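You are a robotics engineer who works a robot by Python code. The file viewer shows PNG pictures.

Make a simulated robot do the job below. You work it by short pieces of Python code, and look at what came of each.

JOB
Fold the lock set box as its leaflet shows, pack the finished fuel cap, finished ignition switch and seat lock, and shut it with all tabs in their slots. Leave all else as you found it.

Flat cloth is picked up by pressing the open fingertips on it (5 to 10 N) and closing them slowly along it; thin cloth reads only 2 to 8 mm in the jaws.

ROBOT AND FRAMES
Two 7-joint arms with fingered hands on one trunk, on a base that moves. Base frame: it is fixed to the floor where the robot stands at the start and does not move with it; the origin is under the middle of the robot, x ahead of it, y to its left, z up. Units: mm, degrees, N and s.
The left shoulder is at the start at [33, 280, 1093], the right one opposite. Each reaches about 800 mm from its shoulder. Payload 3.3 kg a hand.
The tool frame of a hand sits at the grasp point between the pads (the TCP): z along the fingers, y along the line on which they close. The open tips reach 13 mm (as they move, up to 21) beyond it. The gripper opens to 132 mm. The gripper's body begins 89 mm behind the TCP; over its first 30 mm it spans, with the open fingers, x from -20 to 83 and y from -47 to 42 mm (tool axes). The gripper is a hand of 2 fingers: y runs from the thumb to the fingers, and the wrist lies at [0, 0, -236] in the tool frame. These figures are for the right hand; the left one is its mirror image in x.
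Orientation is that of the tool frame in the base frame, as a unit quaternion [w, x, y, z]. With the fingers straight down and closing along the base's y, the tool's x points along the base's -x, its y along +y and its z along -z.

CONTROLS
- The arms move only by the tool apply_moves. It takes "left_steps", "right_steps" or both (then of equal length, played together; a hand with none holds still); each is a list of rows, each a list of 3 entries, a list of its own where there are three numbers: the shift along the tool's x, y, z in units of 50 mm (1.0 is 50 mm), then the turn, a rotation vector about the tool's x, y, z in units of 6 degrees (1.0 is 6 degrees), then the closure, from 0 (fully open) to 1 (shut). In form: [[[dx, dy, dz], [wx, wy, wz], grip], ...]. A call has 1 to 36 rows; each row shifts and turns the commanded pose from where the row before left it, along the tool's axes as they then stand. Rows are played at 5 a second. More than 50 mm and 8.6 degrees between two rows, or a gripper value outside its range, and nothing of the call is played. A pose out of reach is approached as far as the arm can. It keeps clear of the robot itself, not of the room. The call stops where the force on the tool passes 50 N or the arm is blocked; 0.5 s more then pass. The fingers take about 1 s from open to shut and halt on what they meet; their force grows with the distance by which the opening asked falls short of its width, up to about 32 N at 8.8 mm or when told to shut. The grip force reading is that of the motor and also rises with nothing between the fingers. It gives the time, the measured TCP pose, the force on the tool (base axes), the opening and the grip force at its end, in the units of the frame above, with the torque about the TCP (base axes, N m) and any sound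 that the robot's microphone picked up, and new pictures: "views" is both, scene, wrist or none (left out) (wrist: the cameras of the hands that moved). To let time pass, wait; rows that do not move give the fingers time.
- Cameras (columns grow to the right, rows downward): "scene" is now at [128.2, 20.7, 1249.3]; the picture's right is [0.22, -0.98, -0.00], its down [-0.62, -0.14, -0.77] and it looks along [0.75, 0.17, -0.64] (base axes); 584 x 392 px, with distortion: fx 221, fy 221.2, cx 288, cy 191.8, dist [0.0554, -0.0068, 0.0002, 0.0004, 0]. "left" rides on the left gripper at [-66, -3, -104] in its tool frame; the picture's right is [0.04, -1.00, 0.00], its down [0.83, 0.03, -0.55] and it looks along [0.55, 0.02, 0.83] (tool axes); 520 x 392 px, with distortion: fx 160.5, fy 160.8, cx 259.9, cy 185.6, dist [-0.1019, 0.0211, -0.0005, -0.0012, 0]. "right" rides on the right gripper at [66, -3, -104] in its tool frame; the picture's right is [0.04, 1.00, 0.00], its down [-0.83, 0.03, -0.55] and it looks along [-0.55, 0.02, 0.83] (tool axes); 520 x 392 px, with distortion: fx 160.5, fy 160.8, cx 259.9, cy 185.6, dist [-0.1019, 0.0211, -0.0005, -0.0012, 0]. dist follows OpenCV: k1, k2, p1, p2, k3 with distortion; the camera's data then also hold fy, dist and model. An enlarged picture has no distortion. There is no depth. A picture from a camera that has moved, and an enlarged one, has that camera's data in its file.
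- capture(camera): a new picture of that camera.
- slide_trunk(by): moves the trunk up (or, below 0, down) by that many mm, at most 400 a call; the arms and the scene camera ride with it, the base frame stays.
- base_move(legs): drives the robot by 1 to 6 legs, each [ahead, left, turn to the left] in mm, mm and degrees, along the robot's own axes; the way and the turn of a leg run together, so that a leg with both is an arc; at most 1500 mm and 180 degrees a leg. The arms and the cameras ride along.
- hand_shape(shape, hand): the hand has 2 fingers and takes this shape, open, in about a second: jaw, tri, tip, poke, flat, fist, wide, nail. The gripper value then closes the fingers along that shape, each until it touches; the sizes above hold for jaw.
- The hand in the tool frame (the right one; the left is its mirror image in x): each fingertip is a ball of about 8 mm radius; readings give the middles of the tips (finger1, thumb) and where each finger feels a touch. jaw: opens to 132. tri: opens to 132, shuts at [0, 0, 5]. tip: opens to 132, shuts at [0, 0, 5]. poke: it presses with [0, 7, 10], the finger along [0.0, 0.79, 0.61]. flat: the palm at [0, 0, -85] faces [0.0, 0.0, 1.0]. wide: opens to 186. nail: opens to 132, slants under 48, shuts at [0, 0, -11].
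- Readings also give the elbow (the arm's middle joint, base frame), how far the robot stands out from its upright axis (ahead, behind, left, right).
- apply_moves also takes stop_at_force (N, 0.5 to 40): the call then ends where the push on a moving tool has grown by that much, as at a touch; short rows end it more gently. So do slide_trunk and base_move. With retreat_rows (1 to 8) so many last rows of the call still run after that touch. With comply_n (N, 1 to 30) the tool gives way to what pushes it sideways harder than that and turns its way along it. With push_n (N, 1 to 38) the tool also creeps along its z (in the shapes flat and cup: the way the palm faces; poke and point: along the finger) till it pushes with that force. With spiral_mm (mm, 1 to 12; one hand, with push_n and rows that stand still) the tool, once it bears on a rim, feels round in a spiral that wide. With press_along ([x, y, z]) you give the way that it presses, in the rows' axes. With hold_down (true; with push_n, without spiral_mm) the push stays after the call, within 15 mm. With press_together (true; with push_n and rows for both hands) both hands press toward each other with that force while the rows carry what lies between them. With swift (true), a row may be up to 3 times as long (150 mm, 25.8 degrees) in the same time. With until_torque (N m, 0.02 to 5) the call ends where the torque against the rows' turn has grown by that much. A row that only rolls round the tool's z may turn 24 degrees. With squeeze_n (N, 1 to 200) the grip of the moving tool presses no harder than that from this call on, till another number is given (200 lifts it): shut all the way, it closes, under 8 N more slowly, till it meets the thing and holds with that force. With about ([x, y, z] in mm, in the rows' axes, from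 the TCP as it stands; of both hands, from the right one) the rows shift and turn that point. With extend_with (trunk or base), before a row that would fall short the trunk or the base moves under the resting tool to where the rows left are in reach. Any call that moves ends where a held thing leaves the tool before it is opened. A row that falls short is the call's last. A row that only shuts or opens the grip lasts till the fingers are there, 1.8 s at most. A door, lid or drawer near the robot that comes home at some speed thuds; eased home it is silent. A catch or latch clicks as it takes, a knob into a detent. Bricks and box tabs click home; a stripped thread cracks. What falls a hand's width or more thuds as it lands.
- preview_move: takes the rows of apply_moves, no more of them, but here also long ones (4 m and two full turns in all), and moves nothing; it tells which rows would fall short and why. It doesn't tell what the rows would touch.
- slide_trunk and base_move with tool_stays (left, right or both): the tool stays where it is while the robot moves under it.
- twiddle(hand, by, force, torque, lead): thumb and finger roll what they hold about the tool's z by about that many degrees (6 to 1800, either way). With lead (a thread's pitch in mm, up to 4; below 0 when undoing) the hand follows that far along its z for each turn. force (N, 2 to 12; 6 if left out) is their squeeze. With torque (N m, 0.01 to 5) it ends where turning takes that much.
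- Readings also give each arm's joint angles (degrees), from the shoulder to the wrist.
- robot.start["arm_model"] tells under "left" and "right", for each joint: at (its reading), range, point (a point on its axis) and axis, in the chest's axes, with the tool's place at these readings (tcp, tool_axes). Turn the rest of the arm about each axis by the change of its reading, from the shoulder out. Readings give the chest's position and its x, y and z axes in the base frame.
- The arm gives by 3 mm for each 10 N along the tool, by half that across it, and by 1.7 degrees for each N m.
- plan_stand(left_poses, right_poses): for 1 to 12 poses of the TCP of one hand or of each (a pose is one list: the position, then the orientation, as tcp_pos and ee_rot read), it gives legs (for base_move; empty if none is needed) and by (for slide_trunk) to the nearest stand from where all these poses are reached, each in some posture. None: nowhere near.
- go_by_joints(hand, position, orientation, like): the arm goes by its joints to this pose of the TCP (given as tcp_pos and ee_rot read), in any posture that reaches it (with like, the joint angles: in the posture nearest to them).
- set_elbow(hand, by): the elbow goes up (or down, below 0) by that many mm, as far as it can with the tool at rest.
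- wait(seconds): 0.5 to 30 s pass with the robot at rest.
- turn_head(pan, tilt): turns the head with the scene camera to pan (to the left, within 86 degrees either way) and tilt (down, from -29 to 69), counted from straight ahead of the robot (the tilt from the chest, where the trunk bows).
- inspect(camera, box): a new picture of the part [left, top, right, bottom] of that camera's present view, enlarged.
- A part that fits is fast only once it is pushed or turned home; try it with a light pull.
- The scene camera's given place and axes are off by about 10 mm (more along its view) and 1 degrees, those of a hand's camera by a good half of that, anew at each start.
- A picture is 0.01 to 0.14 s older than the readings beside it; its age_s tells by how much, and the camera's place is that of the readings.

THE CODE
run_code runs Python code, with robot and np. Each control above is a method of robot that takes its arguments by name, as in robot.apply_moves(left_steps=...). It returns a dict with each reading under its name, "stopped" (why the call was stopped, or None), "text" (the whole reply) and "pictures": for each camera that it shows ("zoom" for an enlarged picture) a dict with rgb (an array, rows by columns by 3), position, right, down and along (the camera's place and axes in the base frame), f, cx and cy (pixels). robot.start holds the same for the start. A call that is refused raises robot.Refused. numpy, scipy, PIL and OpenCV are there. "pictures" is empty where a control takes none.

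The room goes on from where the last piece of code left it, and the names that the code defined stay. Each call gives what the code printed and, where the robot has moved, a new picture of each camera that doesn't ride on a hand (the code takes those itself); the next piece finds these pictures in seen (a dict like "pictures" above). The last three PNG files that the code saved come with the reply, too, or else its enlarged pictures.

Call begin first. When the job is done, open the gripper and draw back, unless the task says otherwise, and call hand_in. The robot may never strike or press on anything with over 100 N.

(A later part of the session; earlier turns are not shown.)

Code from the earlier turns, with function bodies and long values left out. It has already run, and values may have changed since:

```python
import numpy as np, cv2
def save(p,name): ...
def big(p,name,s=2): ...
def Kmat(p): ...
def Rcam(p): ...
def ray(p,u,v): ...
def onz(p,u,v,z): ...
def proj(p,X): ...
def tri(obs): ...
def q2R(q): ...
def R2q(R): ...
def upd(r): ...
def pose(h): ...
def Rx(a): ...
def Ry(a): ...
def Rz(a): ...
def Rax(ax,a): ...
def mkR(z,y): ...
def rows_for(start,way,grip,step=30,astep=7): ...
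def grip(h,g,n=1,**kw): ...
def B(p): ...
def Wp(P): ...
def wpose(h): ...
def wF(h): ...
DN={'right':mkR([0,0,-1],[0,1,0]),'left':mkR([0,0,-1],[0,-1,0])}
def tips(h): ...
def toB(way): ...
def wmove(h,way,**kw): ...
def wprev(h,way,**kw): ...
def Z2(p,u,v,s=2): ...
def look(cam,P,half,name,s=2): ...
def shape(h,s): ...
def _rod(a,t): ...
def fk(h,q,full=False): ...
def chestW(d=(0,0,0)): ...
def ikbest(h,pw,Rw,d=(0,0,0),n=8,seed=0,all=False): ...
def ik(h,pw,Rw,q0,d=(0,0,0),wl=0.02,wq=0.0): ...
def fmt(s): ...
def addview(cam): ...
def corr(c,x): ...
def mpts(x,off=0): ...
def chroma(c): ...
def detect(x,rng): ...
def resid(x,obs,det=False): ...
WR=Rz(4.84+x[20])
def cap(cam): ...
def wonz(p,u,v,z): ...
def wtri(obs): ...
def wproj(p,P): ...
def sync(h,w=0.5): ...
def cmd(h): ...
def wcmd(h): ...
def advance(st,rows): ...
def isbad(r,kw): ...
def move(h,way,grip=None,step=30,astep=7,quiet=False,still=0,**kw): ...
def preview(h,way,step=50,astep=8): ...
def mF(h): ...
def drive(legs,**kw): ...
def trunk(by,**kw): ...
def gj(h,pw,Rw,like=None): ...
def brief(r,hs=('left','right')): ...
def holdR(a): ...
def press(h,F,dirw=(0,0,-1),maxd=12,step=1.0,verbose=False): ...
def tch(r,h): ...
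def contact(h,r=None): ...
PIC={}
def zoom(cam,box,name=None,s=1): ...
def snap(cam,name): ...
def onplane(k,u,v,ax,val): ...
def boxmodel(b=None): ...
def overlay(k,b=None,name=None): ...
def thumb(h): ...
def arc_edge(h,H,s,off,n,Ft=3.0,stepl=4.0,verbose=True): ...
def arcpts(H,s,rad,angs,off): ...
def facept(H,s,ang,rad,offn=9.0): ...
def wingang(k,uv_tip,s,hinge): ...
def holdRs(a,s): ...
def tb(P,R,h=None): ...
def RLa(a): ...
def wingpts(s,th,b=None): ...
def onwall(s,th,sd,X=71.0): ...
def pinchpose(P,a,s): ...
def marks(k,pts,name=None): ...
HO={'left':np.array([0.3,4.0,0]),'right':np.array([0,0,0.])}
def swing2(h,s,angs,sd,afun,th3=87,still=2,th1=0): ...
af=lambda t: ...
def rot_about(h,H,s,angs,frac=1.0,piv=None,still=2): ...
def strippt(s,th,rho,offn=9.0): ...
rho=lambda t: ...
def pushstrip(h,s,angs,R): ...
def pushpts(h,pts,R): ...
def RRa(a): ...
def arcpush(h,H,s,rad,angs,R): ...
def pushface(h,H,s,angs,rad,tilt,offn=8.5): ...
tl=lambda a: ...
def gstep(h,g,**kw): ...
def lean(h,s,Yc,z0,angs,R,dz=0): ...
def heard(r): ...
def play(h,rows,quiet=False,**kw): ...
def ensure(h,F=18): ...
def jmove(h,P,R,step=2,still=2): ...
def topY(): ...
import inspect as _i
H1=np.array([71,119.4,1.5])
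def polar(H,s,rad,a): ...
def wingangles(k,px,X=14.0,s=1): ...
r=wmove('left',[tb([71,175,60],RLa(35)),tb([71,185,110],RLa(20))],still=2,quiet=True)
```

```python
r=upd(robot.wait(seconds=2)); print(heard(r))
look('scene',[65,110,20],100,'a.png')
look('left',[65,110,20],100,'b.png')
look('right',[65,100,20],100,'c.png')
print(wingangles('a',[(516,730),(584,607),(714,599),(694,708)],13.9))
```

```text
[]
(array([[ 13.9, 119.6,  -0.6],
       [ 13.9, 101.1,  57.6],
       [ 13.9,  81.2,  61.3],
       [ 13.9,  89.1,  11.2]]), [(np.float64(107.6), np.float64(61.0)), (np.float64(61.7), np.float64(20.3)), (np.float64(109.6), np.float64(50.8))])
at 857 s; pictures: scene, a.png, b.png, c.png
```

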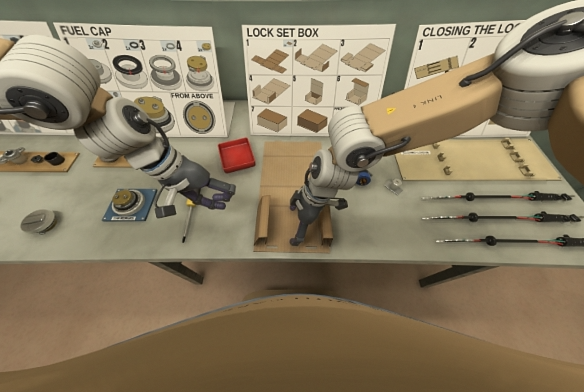

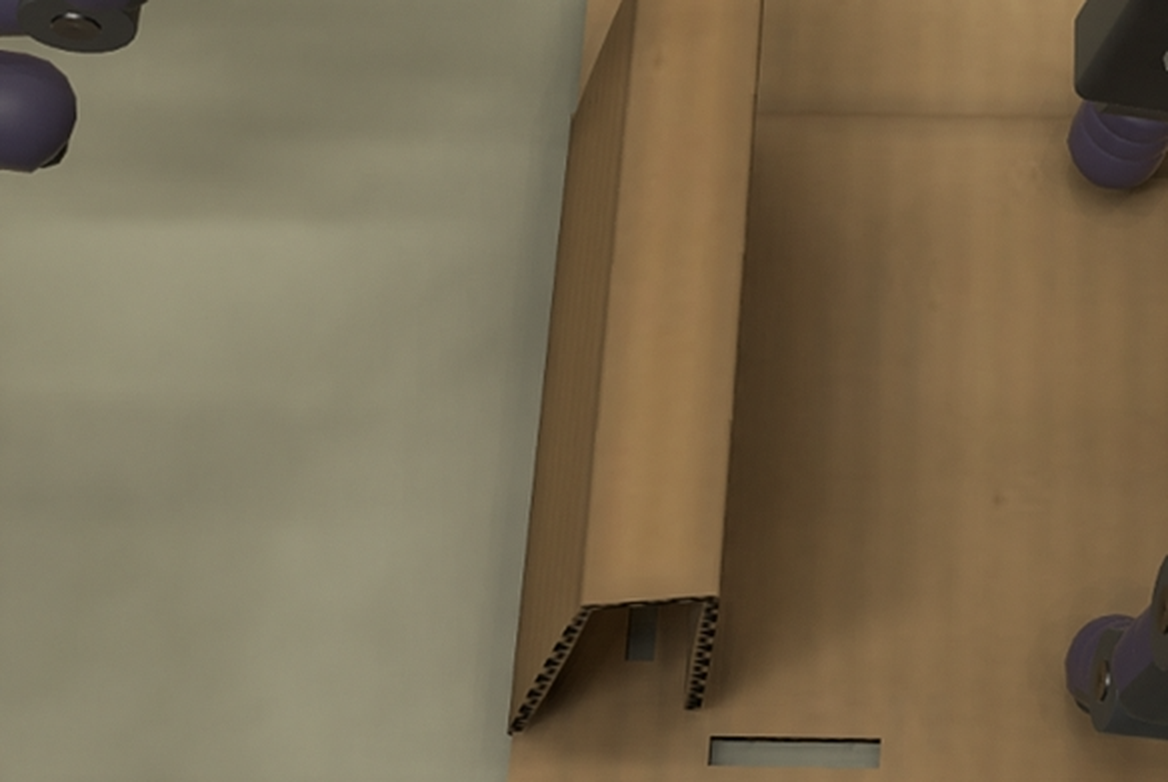

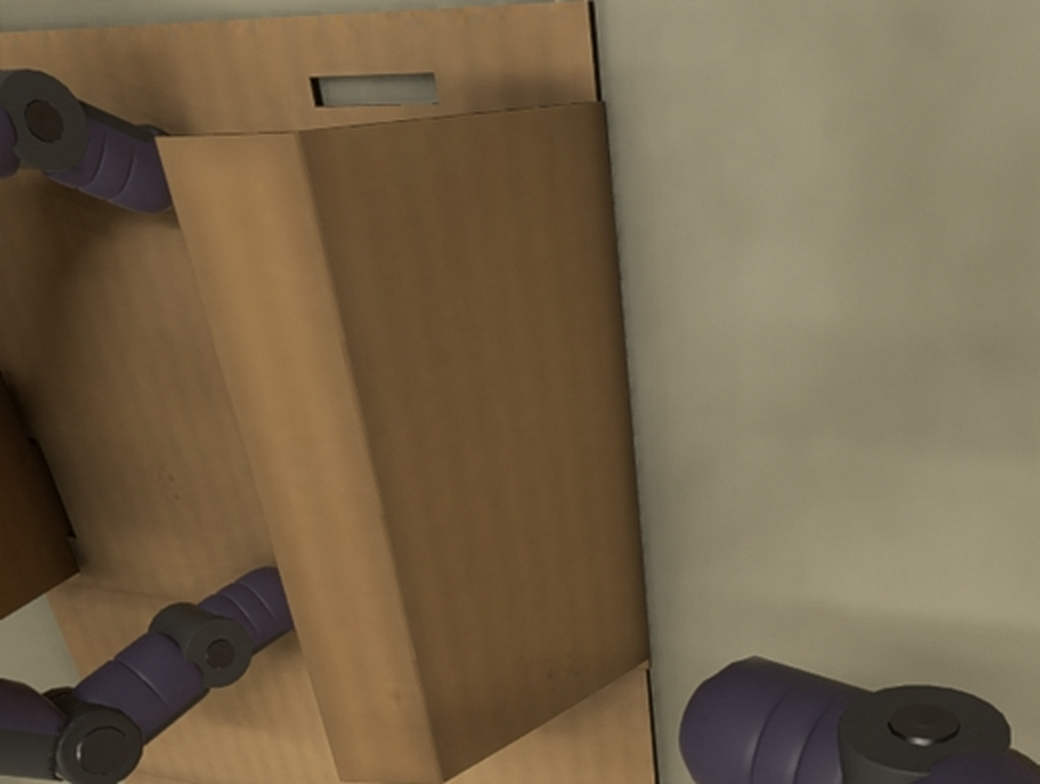

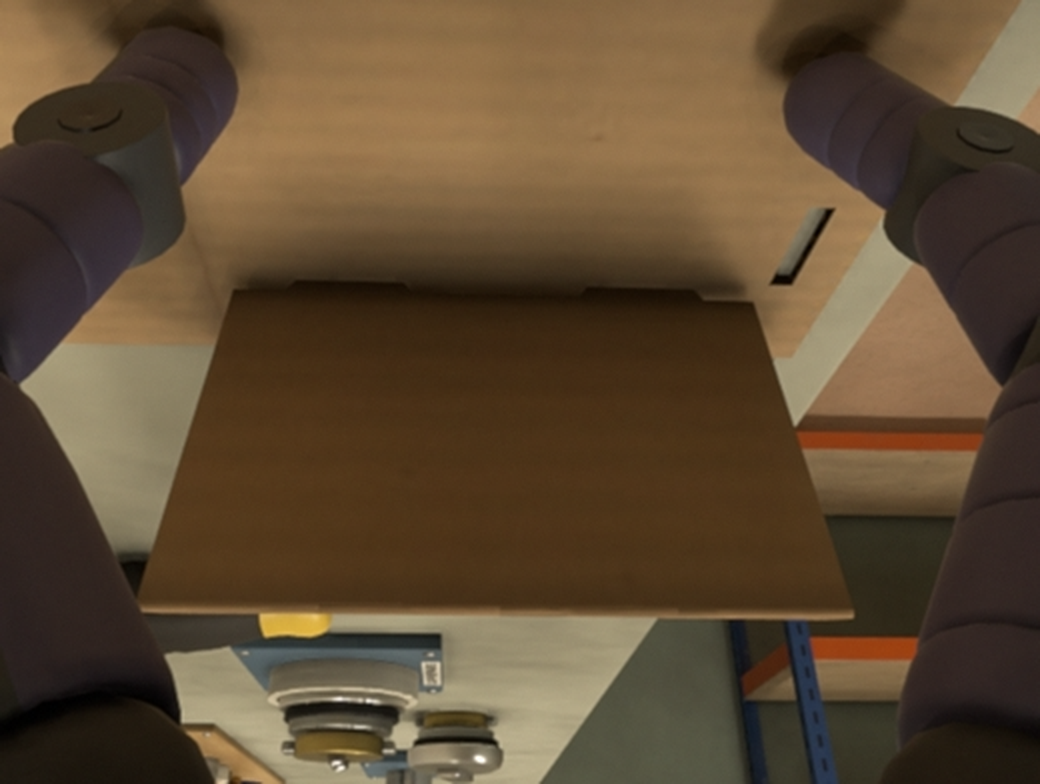

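```python
r=wmove('left',[([71,150,135],DN['left'])],still=1,quiet=True)
shape('left','jaw')
r=grip('left',0.42,n=4,quiet=True)
r=wmove('left',[([71,108,100],DN['left']),([71,108,70],DN['left'])],still=2,quiet=True); print(tips('left'),mF('left'),mF('right'),r['stopped'])
look('scene',[65,90,40],130,'a.png')
```

```text
[array([72. , 61.3, 63.6]), array([ 71.4, 155.1,  65.9])] [-0.1 -0.1 -0.7] [ 0.3 -0.5 18.8] None
at 863 s; pictures: scene, a.png
```

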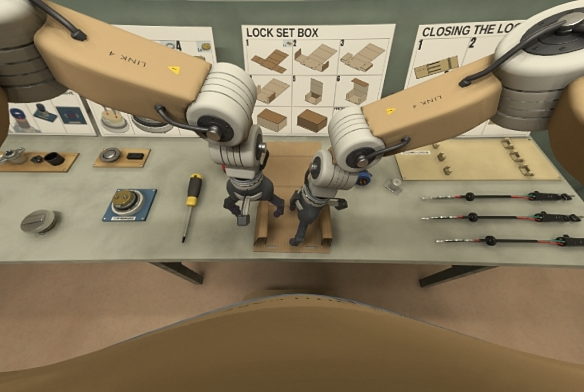

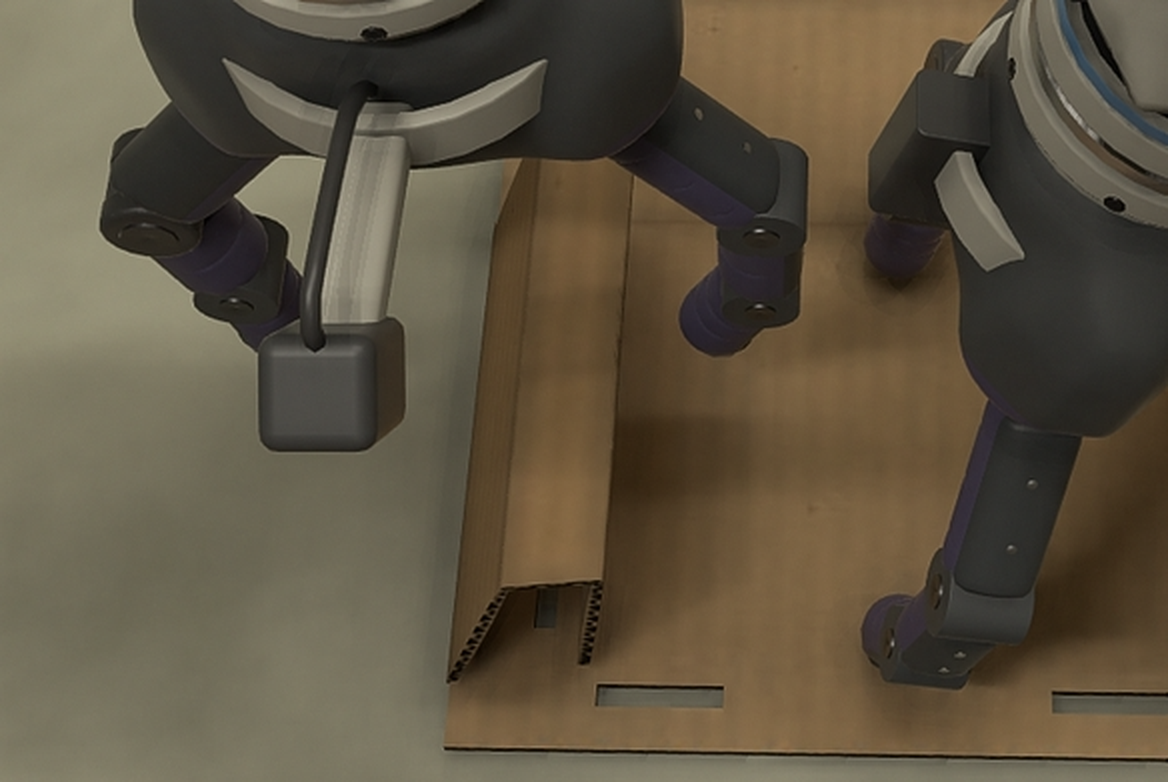

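```python
r=jmove('left',[71,110.6,40],DN['left'],step=6)
for g in (0.52,0.6,0.66,0.72):
    r=gstep('left',g)
    if heard(r) or r['stopped']: print(r['stopped']); break
look('left',[14,105,30],70,'b.png')
look('scene',[45,100,30],90,'a.png')
```

```text
[71, 110.6, 40] w 76.7 gf 0.1 [70.1 65.8 32.5] [ 69.5 159.6  34.8] F [-0.   0.1 -0.2] hold [ 0.5 -0.9 19.1] 
0.52 w 63.4 gf 0.0 [69.6 71.6 33.4] [ 70.5 151.5  34.4] F [-0.3 -0.1  0.1] hold [ 0.3 -0.6 19.1] 
0.6 w 53.0 gf 0.2 [70.2 76.7 34.9] [ 69.7 146.4  33.9] F [ 0.1  0.1 -0.3] hold [ 0.1 -0.4 18.7] 
0.66 w 45.0 gf 0.2 [70.2 80.9 34.1] [ 69.4 142.8  34.5] F [-0.1 -0.2 -0.1] hold [ 0.3 -0.5 18.7] 
0.72 w 38.7 gf 0.0 [68.7 85.1 34. ] [ 69.6 139.   34.3] F [-0.  -0.3 -0.2] hold [ 0.2 -0.4 19.2]
at 870 s; pictures: scene, b.png, a.png
```

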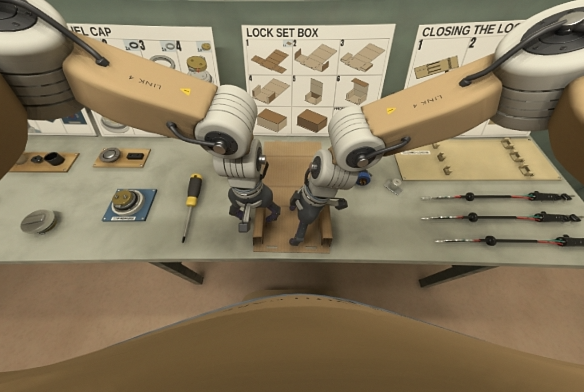

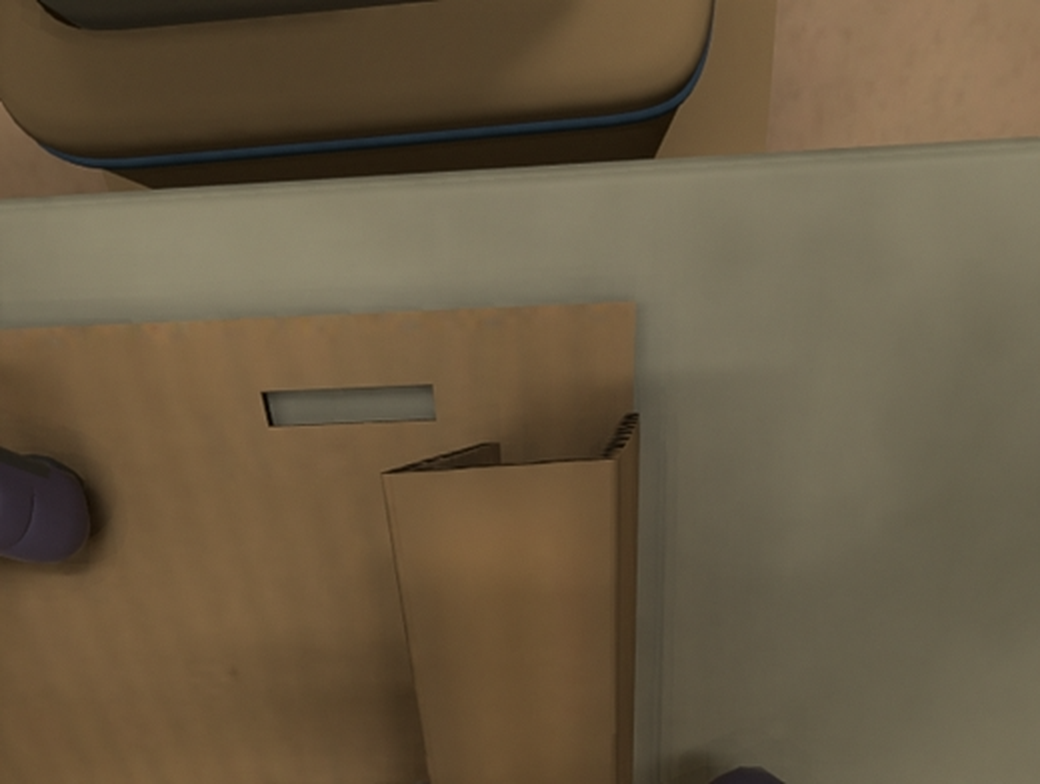

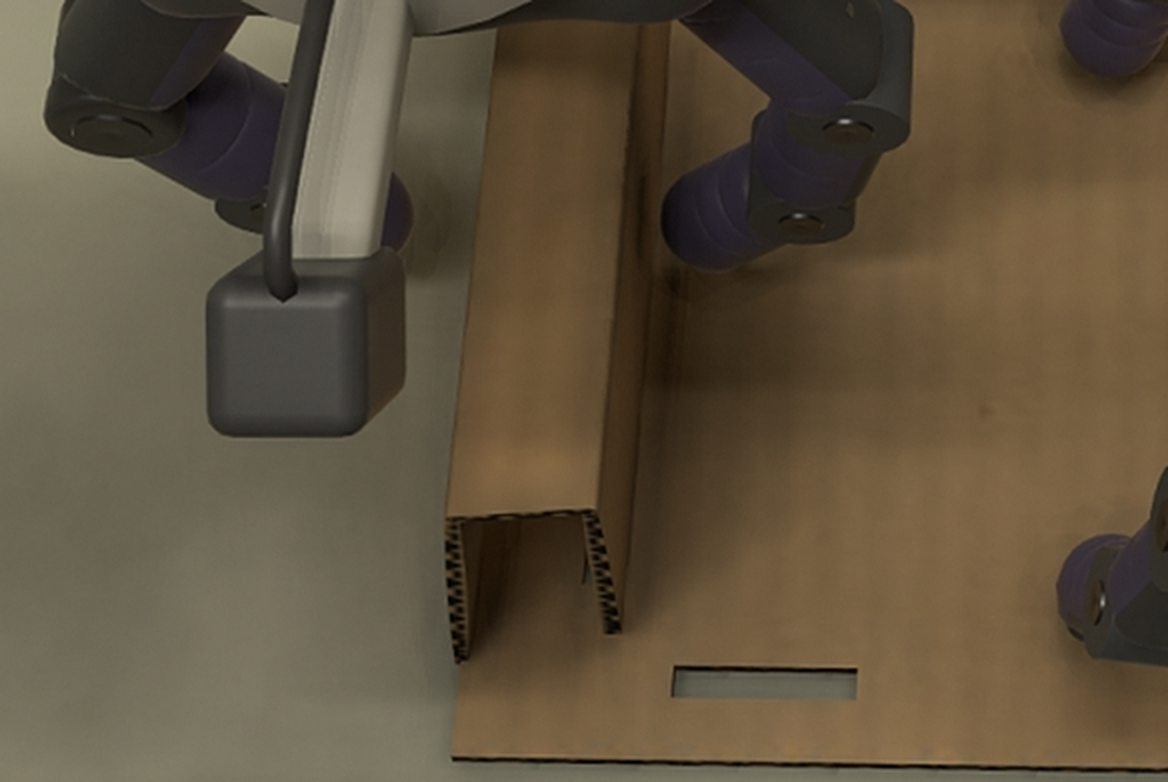

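```python
print(wingangles('a',[(461,660),(454,519),(592,511),(613,632)],13.9))
look('right',[71,100,5],70,'c.png')
print(r['text'])
```

```text
(array([[ 13.9, 120.1,  -0.6],
       [ 13.9, 112.2,  60.8],
       [ 13.9,  92.6,  64.2],
       [ 13.9,  95.3,  13. ]]), [(np.float64(97.3), np.float64(61.9)), (np.float64(72.7), np.float64(19.9)), (np.float64(103.0), np.float64(51.3))])
time_s: 869.8
left_tcp_pos: [651.1, 186.2, 839.3]
left_ee_rot: [0.001, 0.999, 0.036, 0.002]
left_force: [1.2, 0.2, 0.1]
left_mean force: [0.01, -0.25, -0.2]
left_moment: [-0.01, 0.0, 0.01]
left_width: 38.7
left_grip_force: 0.0
left_shape: jaw
left_fingertips: [[-1.3, 26.5, 5.4], [-0.2, -27.3, 4.9]]
left_joint angles: [95.4, 2.7, -116.2, 100.3, -63.6, -0.6, 95.4]
left_elbow: [625.8, 363.0, 1238.5]
right_tcp_pos: [657.3, 96.4, 817.4]
right_ee_rot: [-0.099, 0.723, -0.675, -0.113]
right_force: [0.8, -0.3, 19.3]
right_mean force: [0.21, -0.38, 19.18]
right_moment: [-0.03, 0.22, 0.02]
right_width: 80.9
right_grip_force: 0.1
right_shape: jaw
right_fingertips: [[-0.7, 46.9, 6.2], [-0.2, -47.7, 5.7]]
right_touch: [[4.8, 50.1, 15.2], [4.9, -53.5, 12.7]]
right_joint angles: [90.7, 1.9, -119.7, 96.5, -43.2, -4.4, 3.8]
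right_elbow: [673.9, -167.3, 1212.5]
left joints allow a turn about the tool's z of: [280.0, -80.0]
trunk travel left (down, up): [-510.0, 251.0]
robot x, y, heading: [335.6, 67.6, 5.4]
stands out: [398.0, 306.0, 344.0, 345.0]
chest position: [342.5, 68.0, 1226.9]
chest axes: [[0.9957, 0.0902, -0.0209], [-0.0902, 0.9959, 0.0001], [0.0208, 0.0018, 0.9998]]
head pan, tilt: [0.0, 58.0]
at 870 s; pictures: c.png
```

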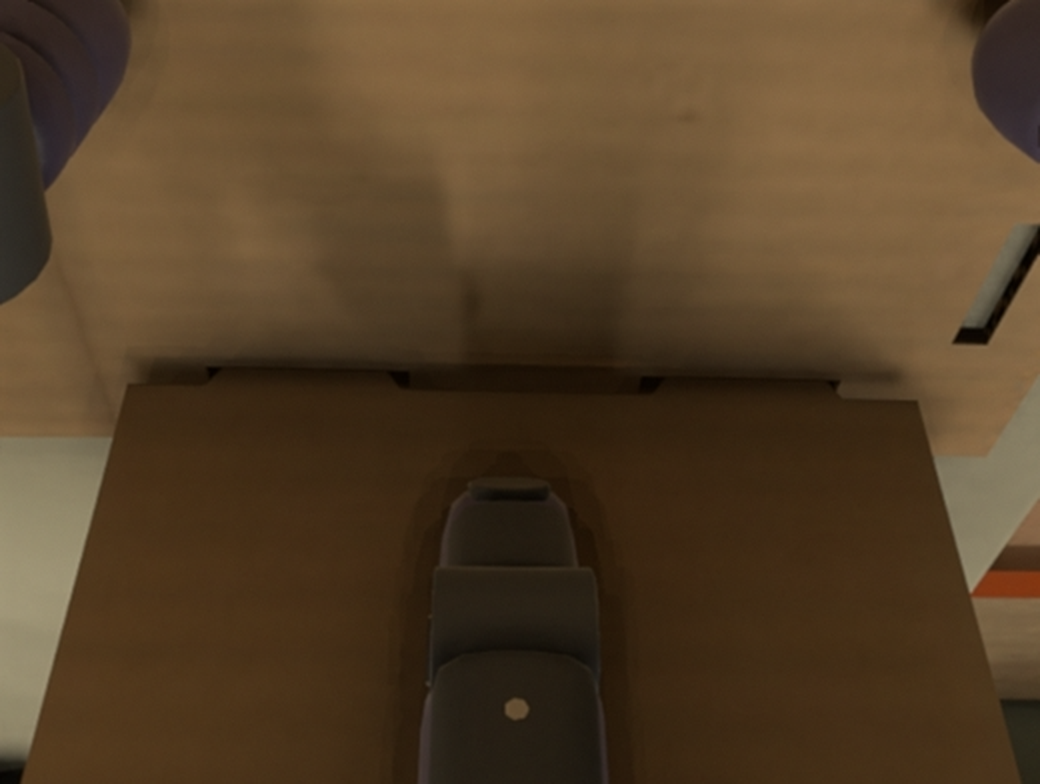

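```python
for g in (0.75,0.78,0.80):
    r=gstep('left',g)
    if heard(r) or r['stopped']: print(r['stopped']); break
look('right',[71,100,5],70,'c.png')
look('scene',[45,100,30],90,'a.png')
```

```text
0.75 w 33.2 gf 0.0 [70.2 87.7 34.5] [ 69.3 136.9  34.9] F [ 0.1 -0.1 -0.1] hold [-0.1 -0.8 19.1] 
0.78 w 30.6 gf 0.1 [69.6 89.2 34.5] [ 70.  134.2  35.2] F [ 0.1 -0.2 -0.3] hold [ 0.2 -0.1 18.6] 
0.8 w 26.7 gf 0.1 [70.3 88.8 33.7] [ 69.3 134.3  34.2] F [ 0.1 -0.3 -0.1] hold [ 0.4 -0.6 19. ]
at 873 s; pictures: scene, c.png, a.png
```

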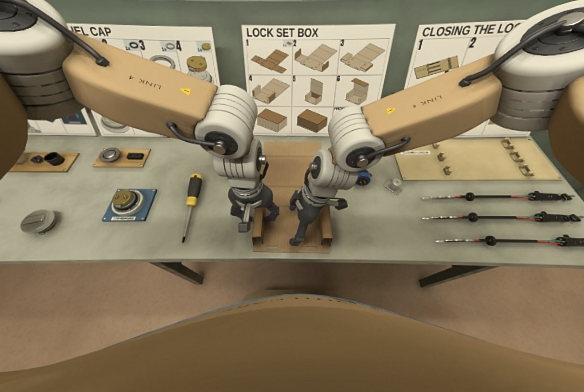

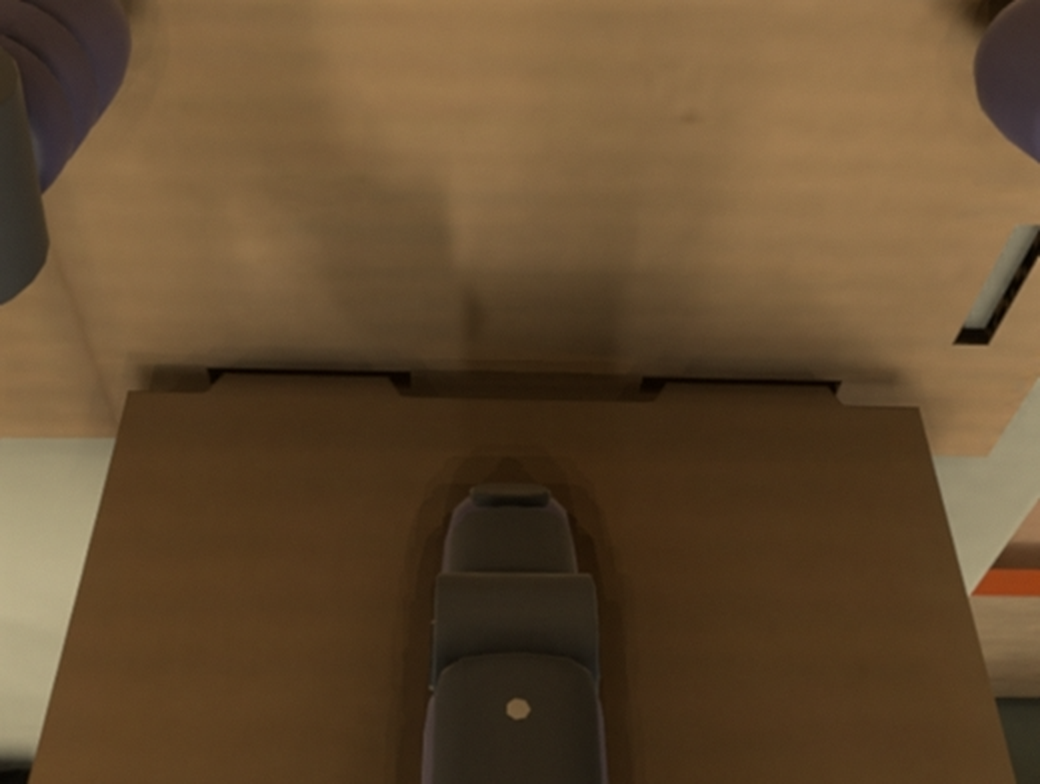

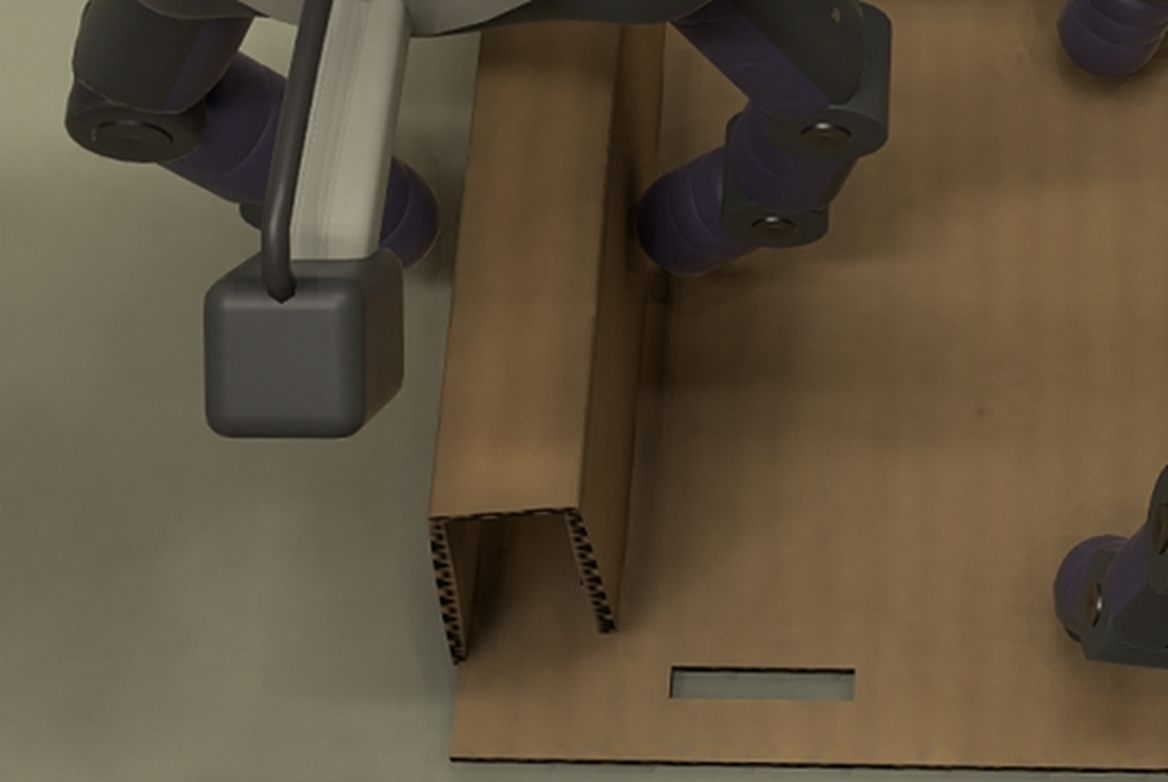

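```python
for g in (0.825,0.845):
    r=gstep('left',g)
    if heard(r) or r['stopped']: print(r['stopped']); break
look('right',[71,100,5],70,'c.png')
look('scene',[45,100,30],90,'a.png')
```

```text
0.825 w 23.3 gf 0.1 [69.6 90.  33.5] [ 69.4 132.1  34.7] F [-0.1 -0.2 -0.3] hold [ 0.4 -0.4 19.1] 
0.845 w 20.7 gf 0.2 [70.1 93.  33.1] [ 69.9 129.5  34.5] F [-0.2  0.  -0.2] hold [ 0.4 -0.4 18.3]
at 876 s; pictures: scene, c.png, a.png
```

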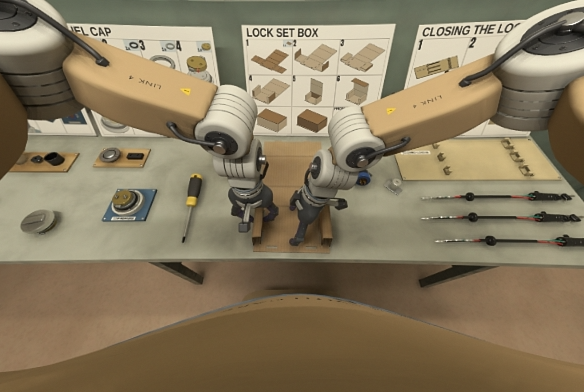

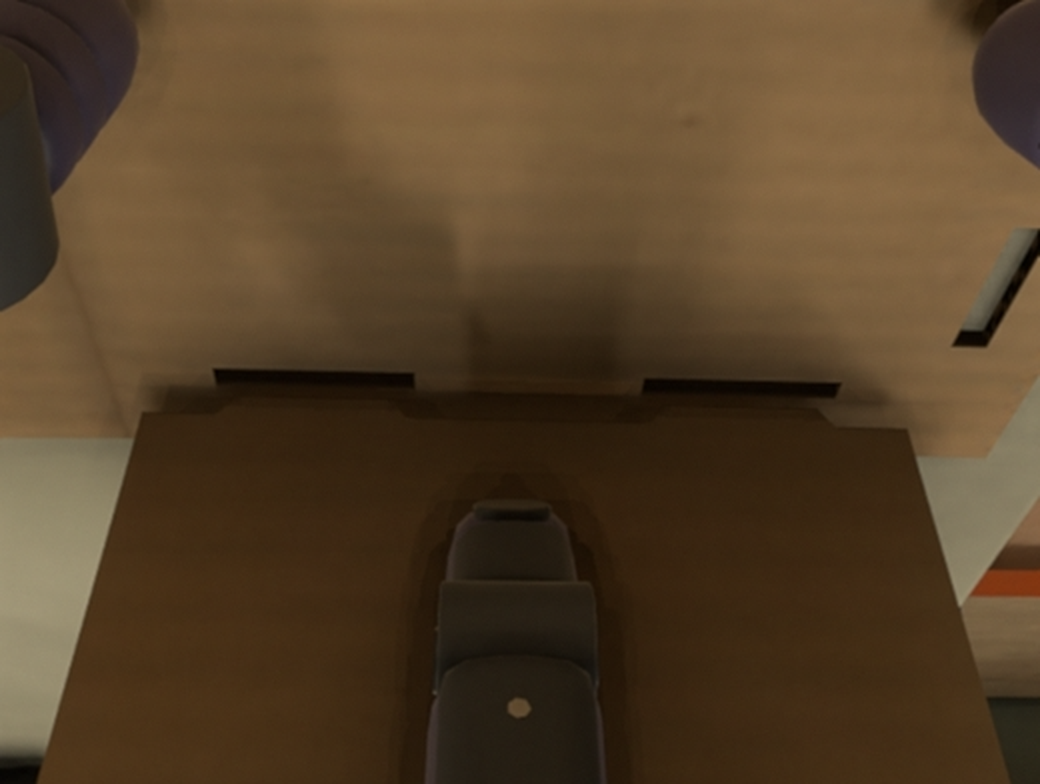

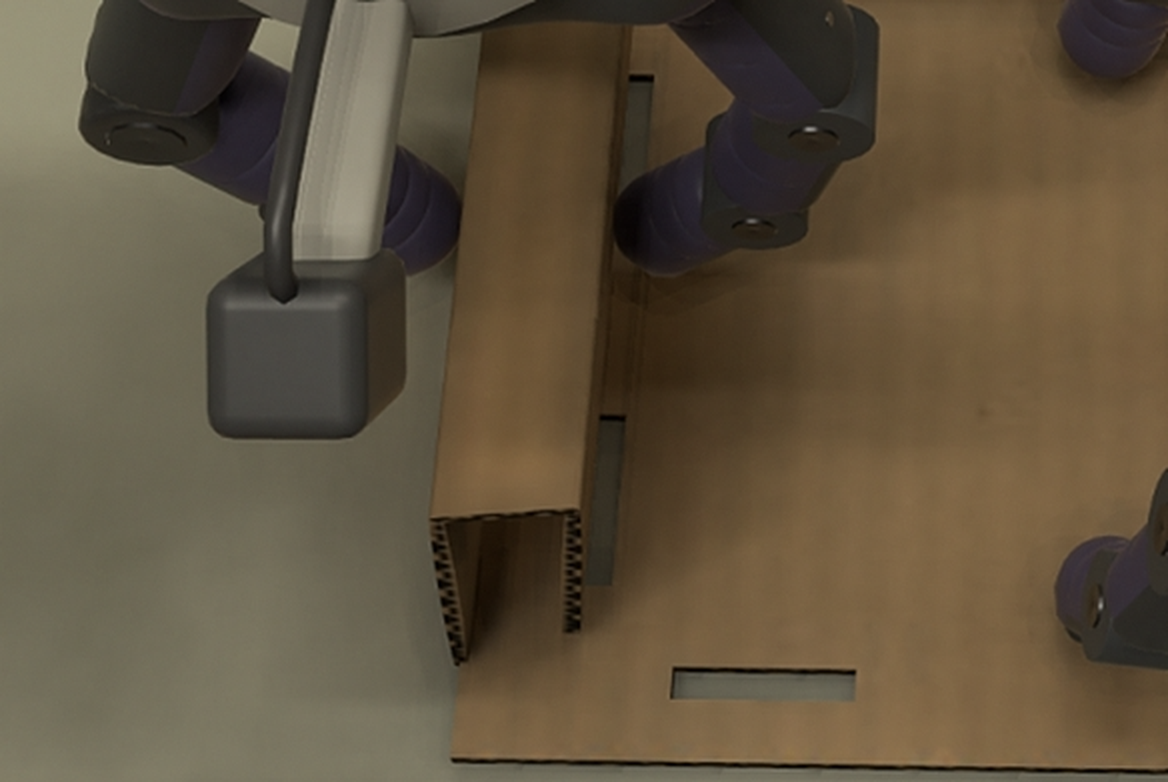

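```python
print(wingangles('a',[(459,661),(438,520),(573,511),(573,630)],13.9))
for g in (0.80,0.72):
    r=gstep('left',g)
    if heard(r) or r['stopped']: print(r['stopped']); break
r=upd(robot.wait(seconds=1.5))
look('right',[71,100,5],70,'c.png')
look('scene',[45,100,30],90,'a.png')
```

```text
(array([[ 13.9, 120.4,  -0.9],
       [ 13.9, 114.4,  60.5],
       [ 13.9,  95.2,  64.4],
       [ 13.9, 101.1,  14. ]]), [(np.float64(95.5), np.float64(61.7)), (np.float64(73.2), np.float64(19.7)), (np.float64(108.0), np.float64(50.8))])
0.8 w 27.7 gf 0.0 [70.6 90.1 34.1] [ 69.4 133.7  33.8] F [ 0.2 -0.2  0.1] hold [ 0.1 -0.5 19.5] 
0.72 w 36.8 gf 0.0 [70.2 84.4 34.9] [ 69.7 138.4  34.1] F [ 0.2  0.1 -0.2] hold [ 0.6 -0.4 18.4]
at 879 s; pictures: scene, c.png, a.png
```

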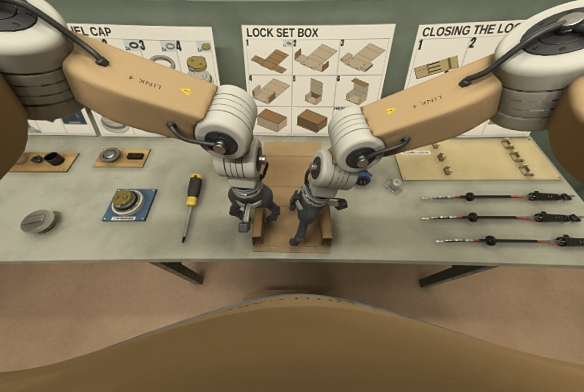

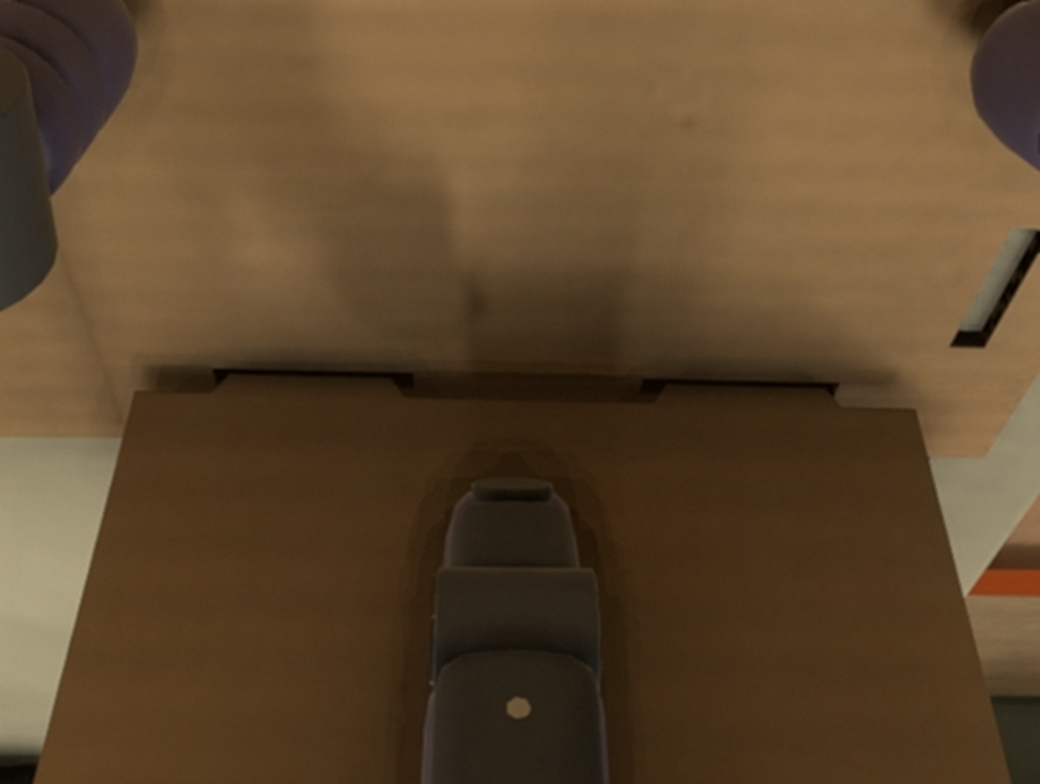

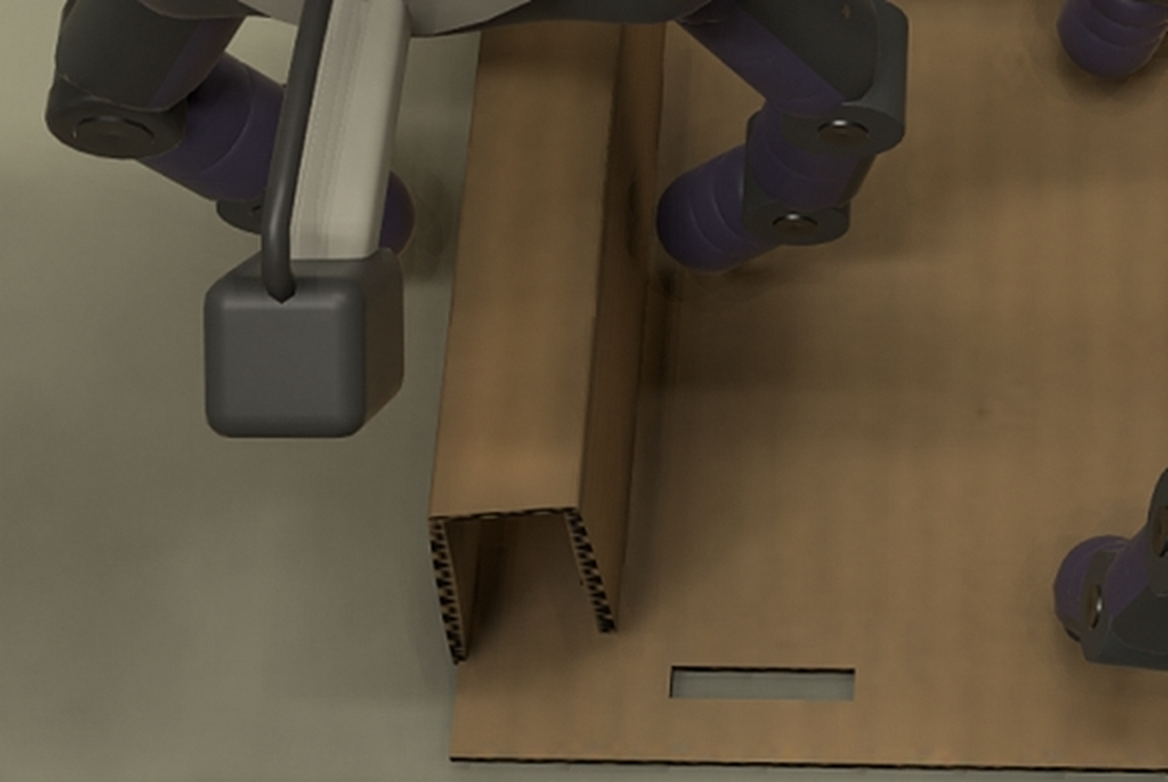

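```python
for X in (13.9,15,16,17,18,19): print(X,onplane('a',607,631,0,X))
print('corner tri',wtri if 0 else '')
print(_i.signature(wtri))
def R_(k,u,v):
    o,d=ray(*Z2(PIC[k],u,v)); return Wp(o),WR.T@d
def tri(*rs):
    A=np.zeros((3,3));b=np.zeros(3)
    for o,d in rs:
        d=d/np.linalg.norm(d); M=np.eye(3)-np.outer(d,d); A+=M; b+=M@o
    P=np.linalg.solve(A,b); return P,[round(float(np.linalg.norm(np.cross(P-o,d/np.linalg.norm(d)))),1) for o,d in rs]
print('corner',tri(R_('a',612,631),R_('c',915,410)))
print('slot corner',tri(R_('a',626,416),R_('c',643,379)), onplane('c',643,379,2,3), onplane('a',626,416,2,3))
look('right',[41,100,5],30,'c.png')
look('scene',[30,100,10],35,'b.png')
```

```text
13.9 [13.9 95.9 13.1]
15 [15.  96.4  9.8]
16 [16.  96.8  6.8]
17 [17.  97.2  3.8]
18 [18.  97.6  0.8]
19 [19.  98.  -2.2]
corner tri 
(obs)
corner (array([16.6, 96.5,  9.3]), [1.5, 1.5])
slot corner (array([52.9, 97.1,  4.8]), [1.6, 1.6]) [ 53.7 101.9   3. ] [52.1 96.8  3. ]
at 879 s; pictures: c.png, b.png
```

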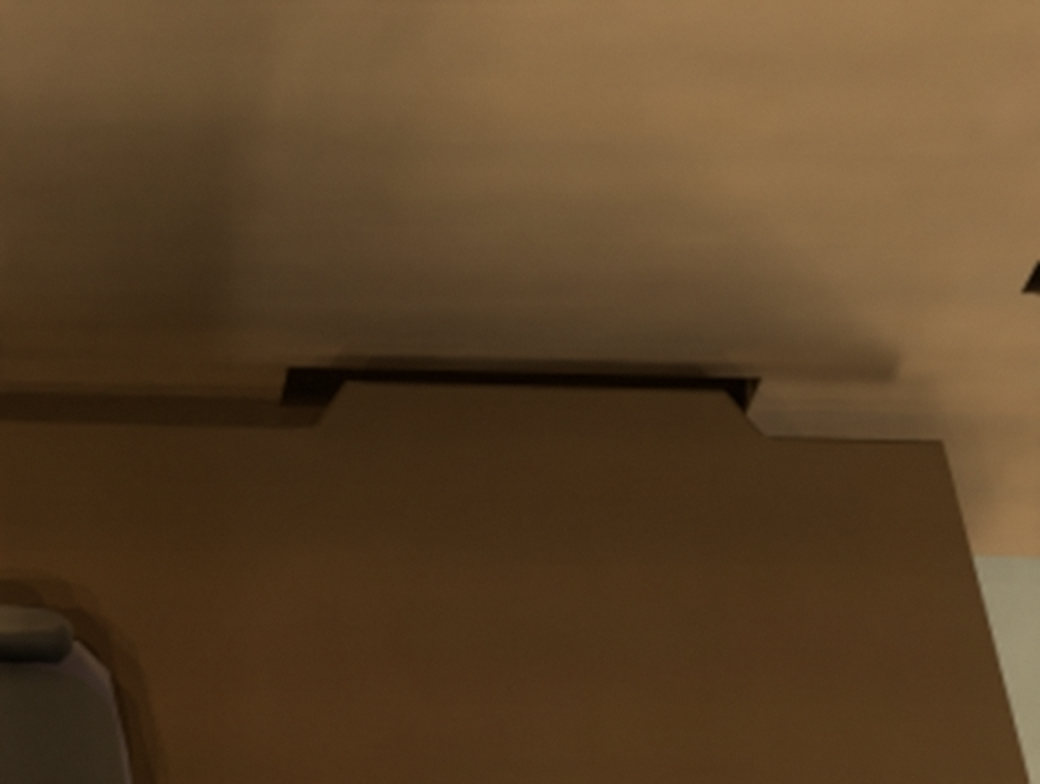

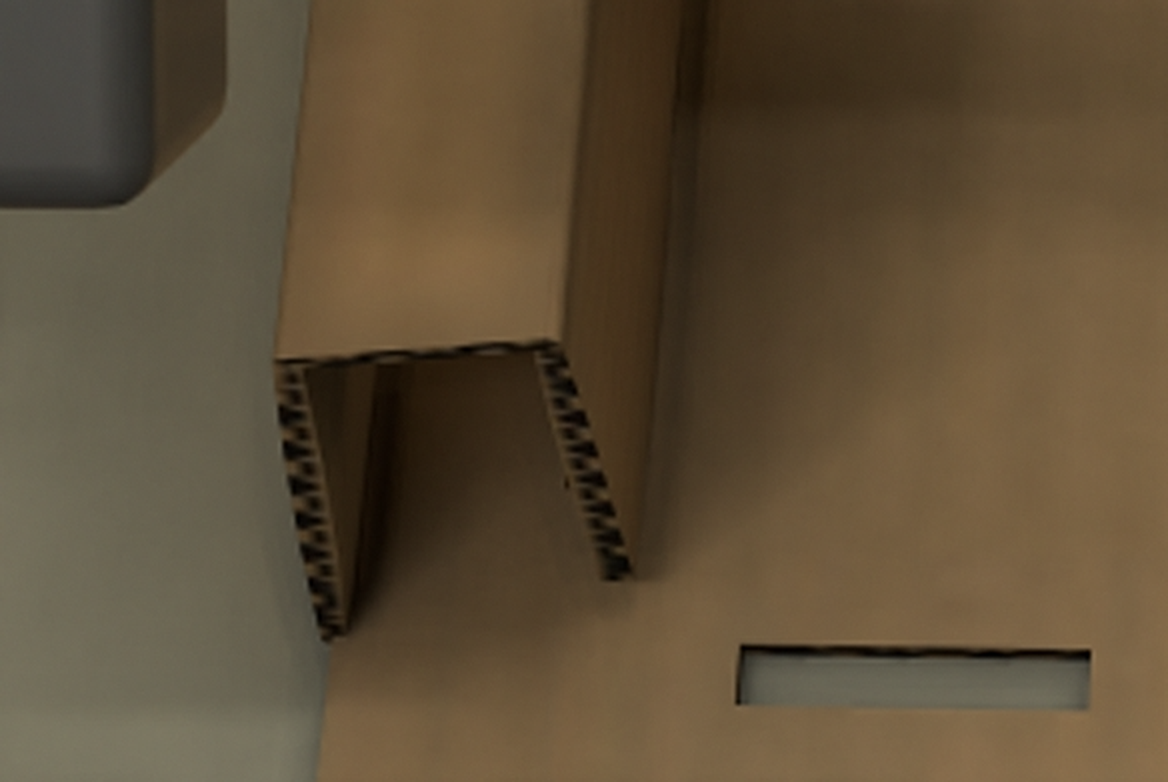

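```python
r=jmove('left',[71,107.2,40],DN['left'])
for g in (0.80,0.825,0.845):
    r=gstep('left',g)
    if heard(r) or r['stopped']: print(r['stopped']); break
look('right',[71,100,5],60,'c.png')
look('scene',[30,100,10],45,'b.png')
```

```text
[71, 107.2, 40] w 37.1 gf 0.0 [72.3 80.1 36.2] [ 71.8 134.1  35.4] F [-0.2  0.2  0.2] hold [ 0.2 -0.9 18.9] 
0.8 w 26.2 gf 0.0 [72.3 86.5 35.6] [ 71.9 128.1  34.8] F [0.1 0.2 0. ] hold [ 0.4 -0.7 19. ] 
0.825 w 19.8 gf 1.8 [72.4 94.  36.8] [ 71.5 126.9  37.2] F [-0.1  1.5  0.1] hold [ 0.6 -0.4 18.7] left_touch: [[0.2, 8.2, 2.6], [0.7, -11.5, 4.1]]
0.845 w 19.4 gf 0.1 [70.9 89.5 35.1] [ 71.2 127.   35.7] F [-0.3  1.   0.4] hold [ 0.5 -0.6 18.3] left_touch: [-, [-0.1, -12.1, 6.9]]
at 883 s; pictures: scene, c.png, b.png
```

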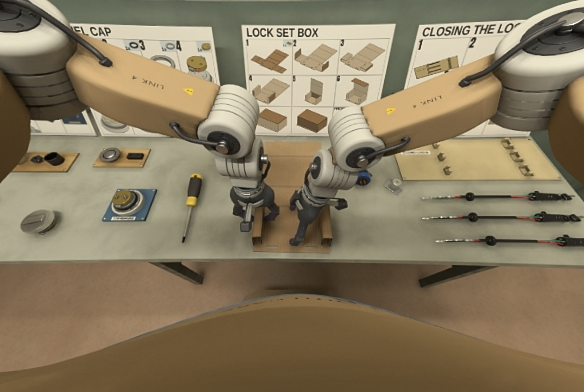

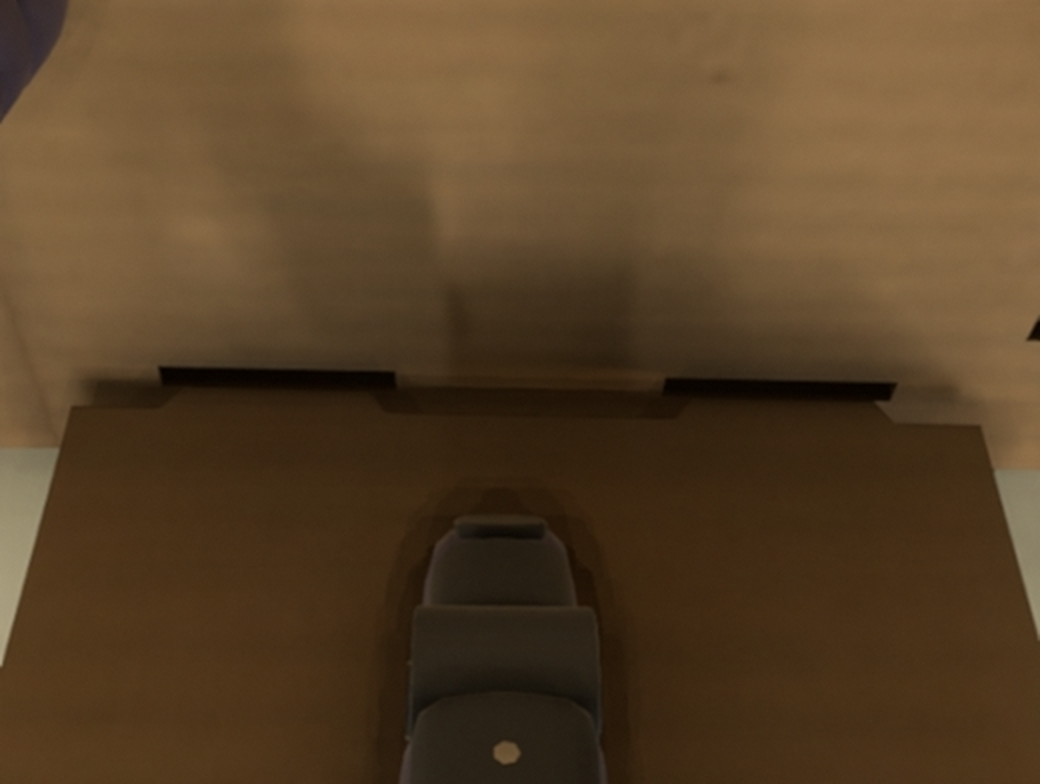

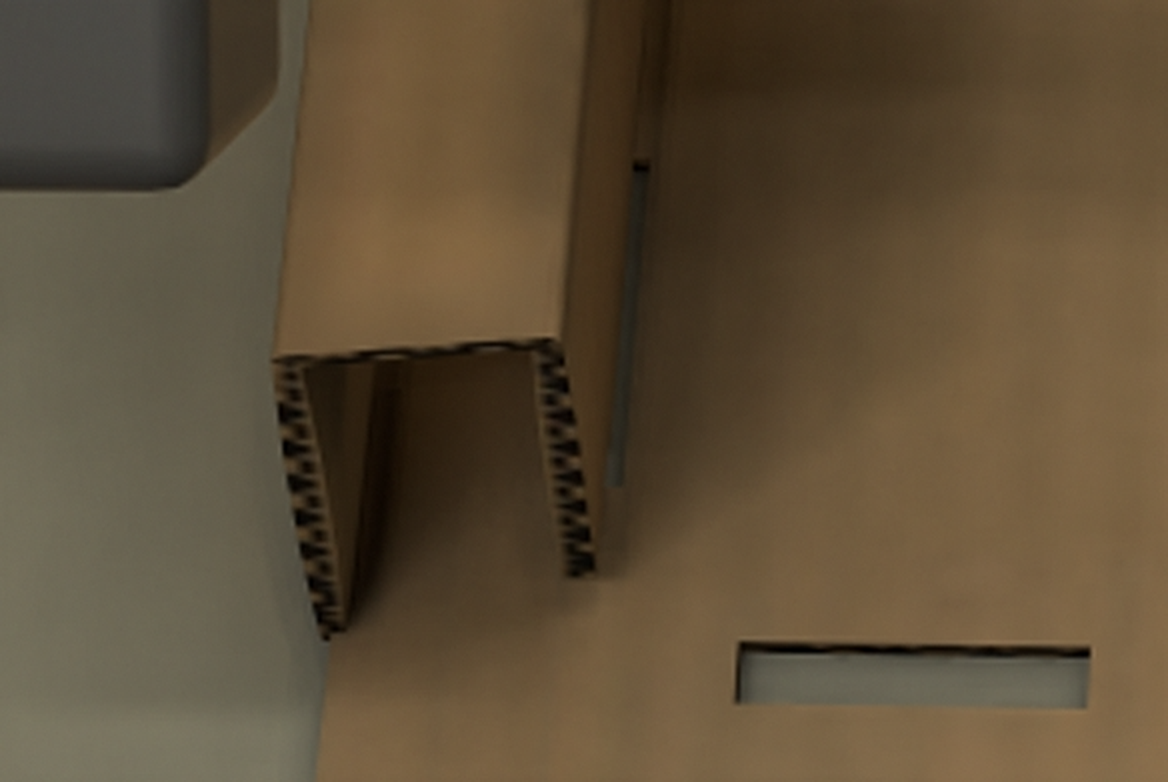

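```python
for y in (105.7,104.2):
    r=jmove('left',[71,y,40],DN['left'])
    if heard(r): print(heard(r)); break
look('right',[71,100,5],60,'c.png')
look('scene',[30,100,10],45,'b.png')
```

```text
[71, 105.7, 40] w 19.4 gf 0.0 [71.9 88.2 33.9] [ 72.3 126.6  34.7] F [0.3 2.3 0.9] hold [ 0.5 -1.1 19.1] left_touch: [-, [-0.4, -12.7, 5.2]]
[71, 104.2, 40] w 21.0 gf 0.1 [71.3 88.4 34.6] [ 70.8 125.8  35.2] F [0.  3.1 0.2] hold [ 0.1 -1.1 19.7] left_touch: [-, [-0.4, -12.8, 5.3]]
at 885 s; pictures: scene, c.png, b.png
```

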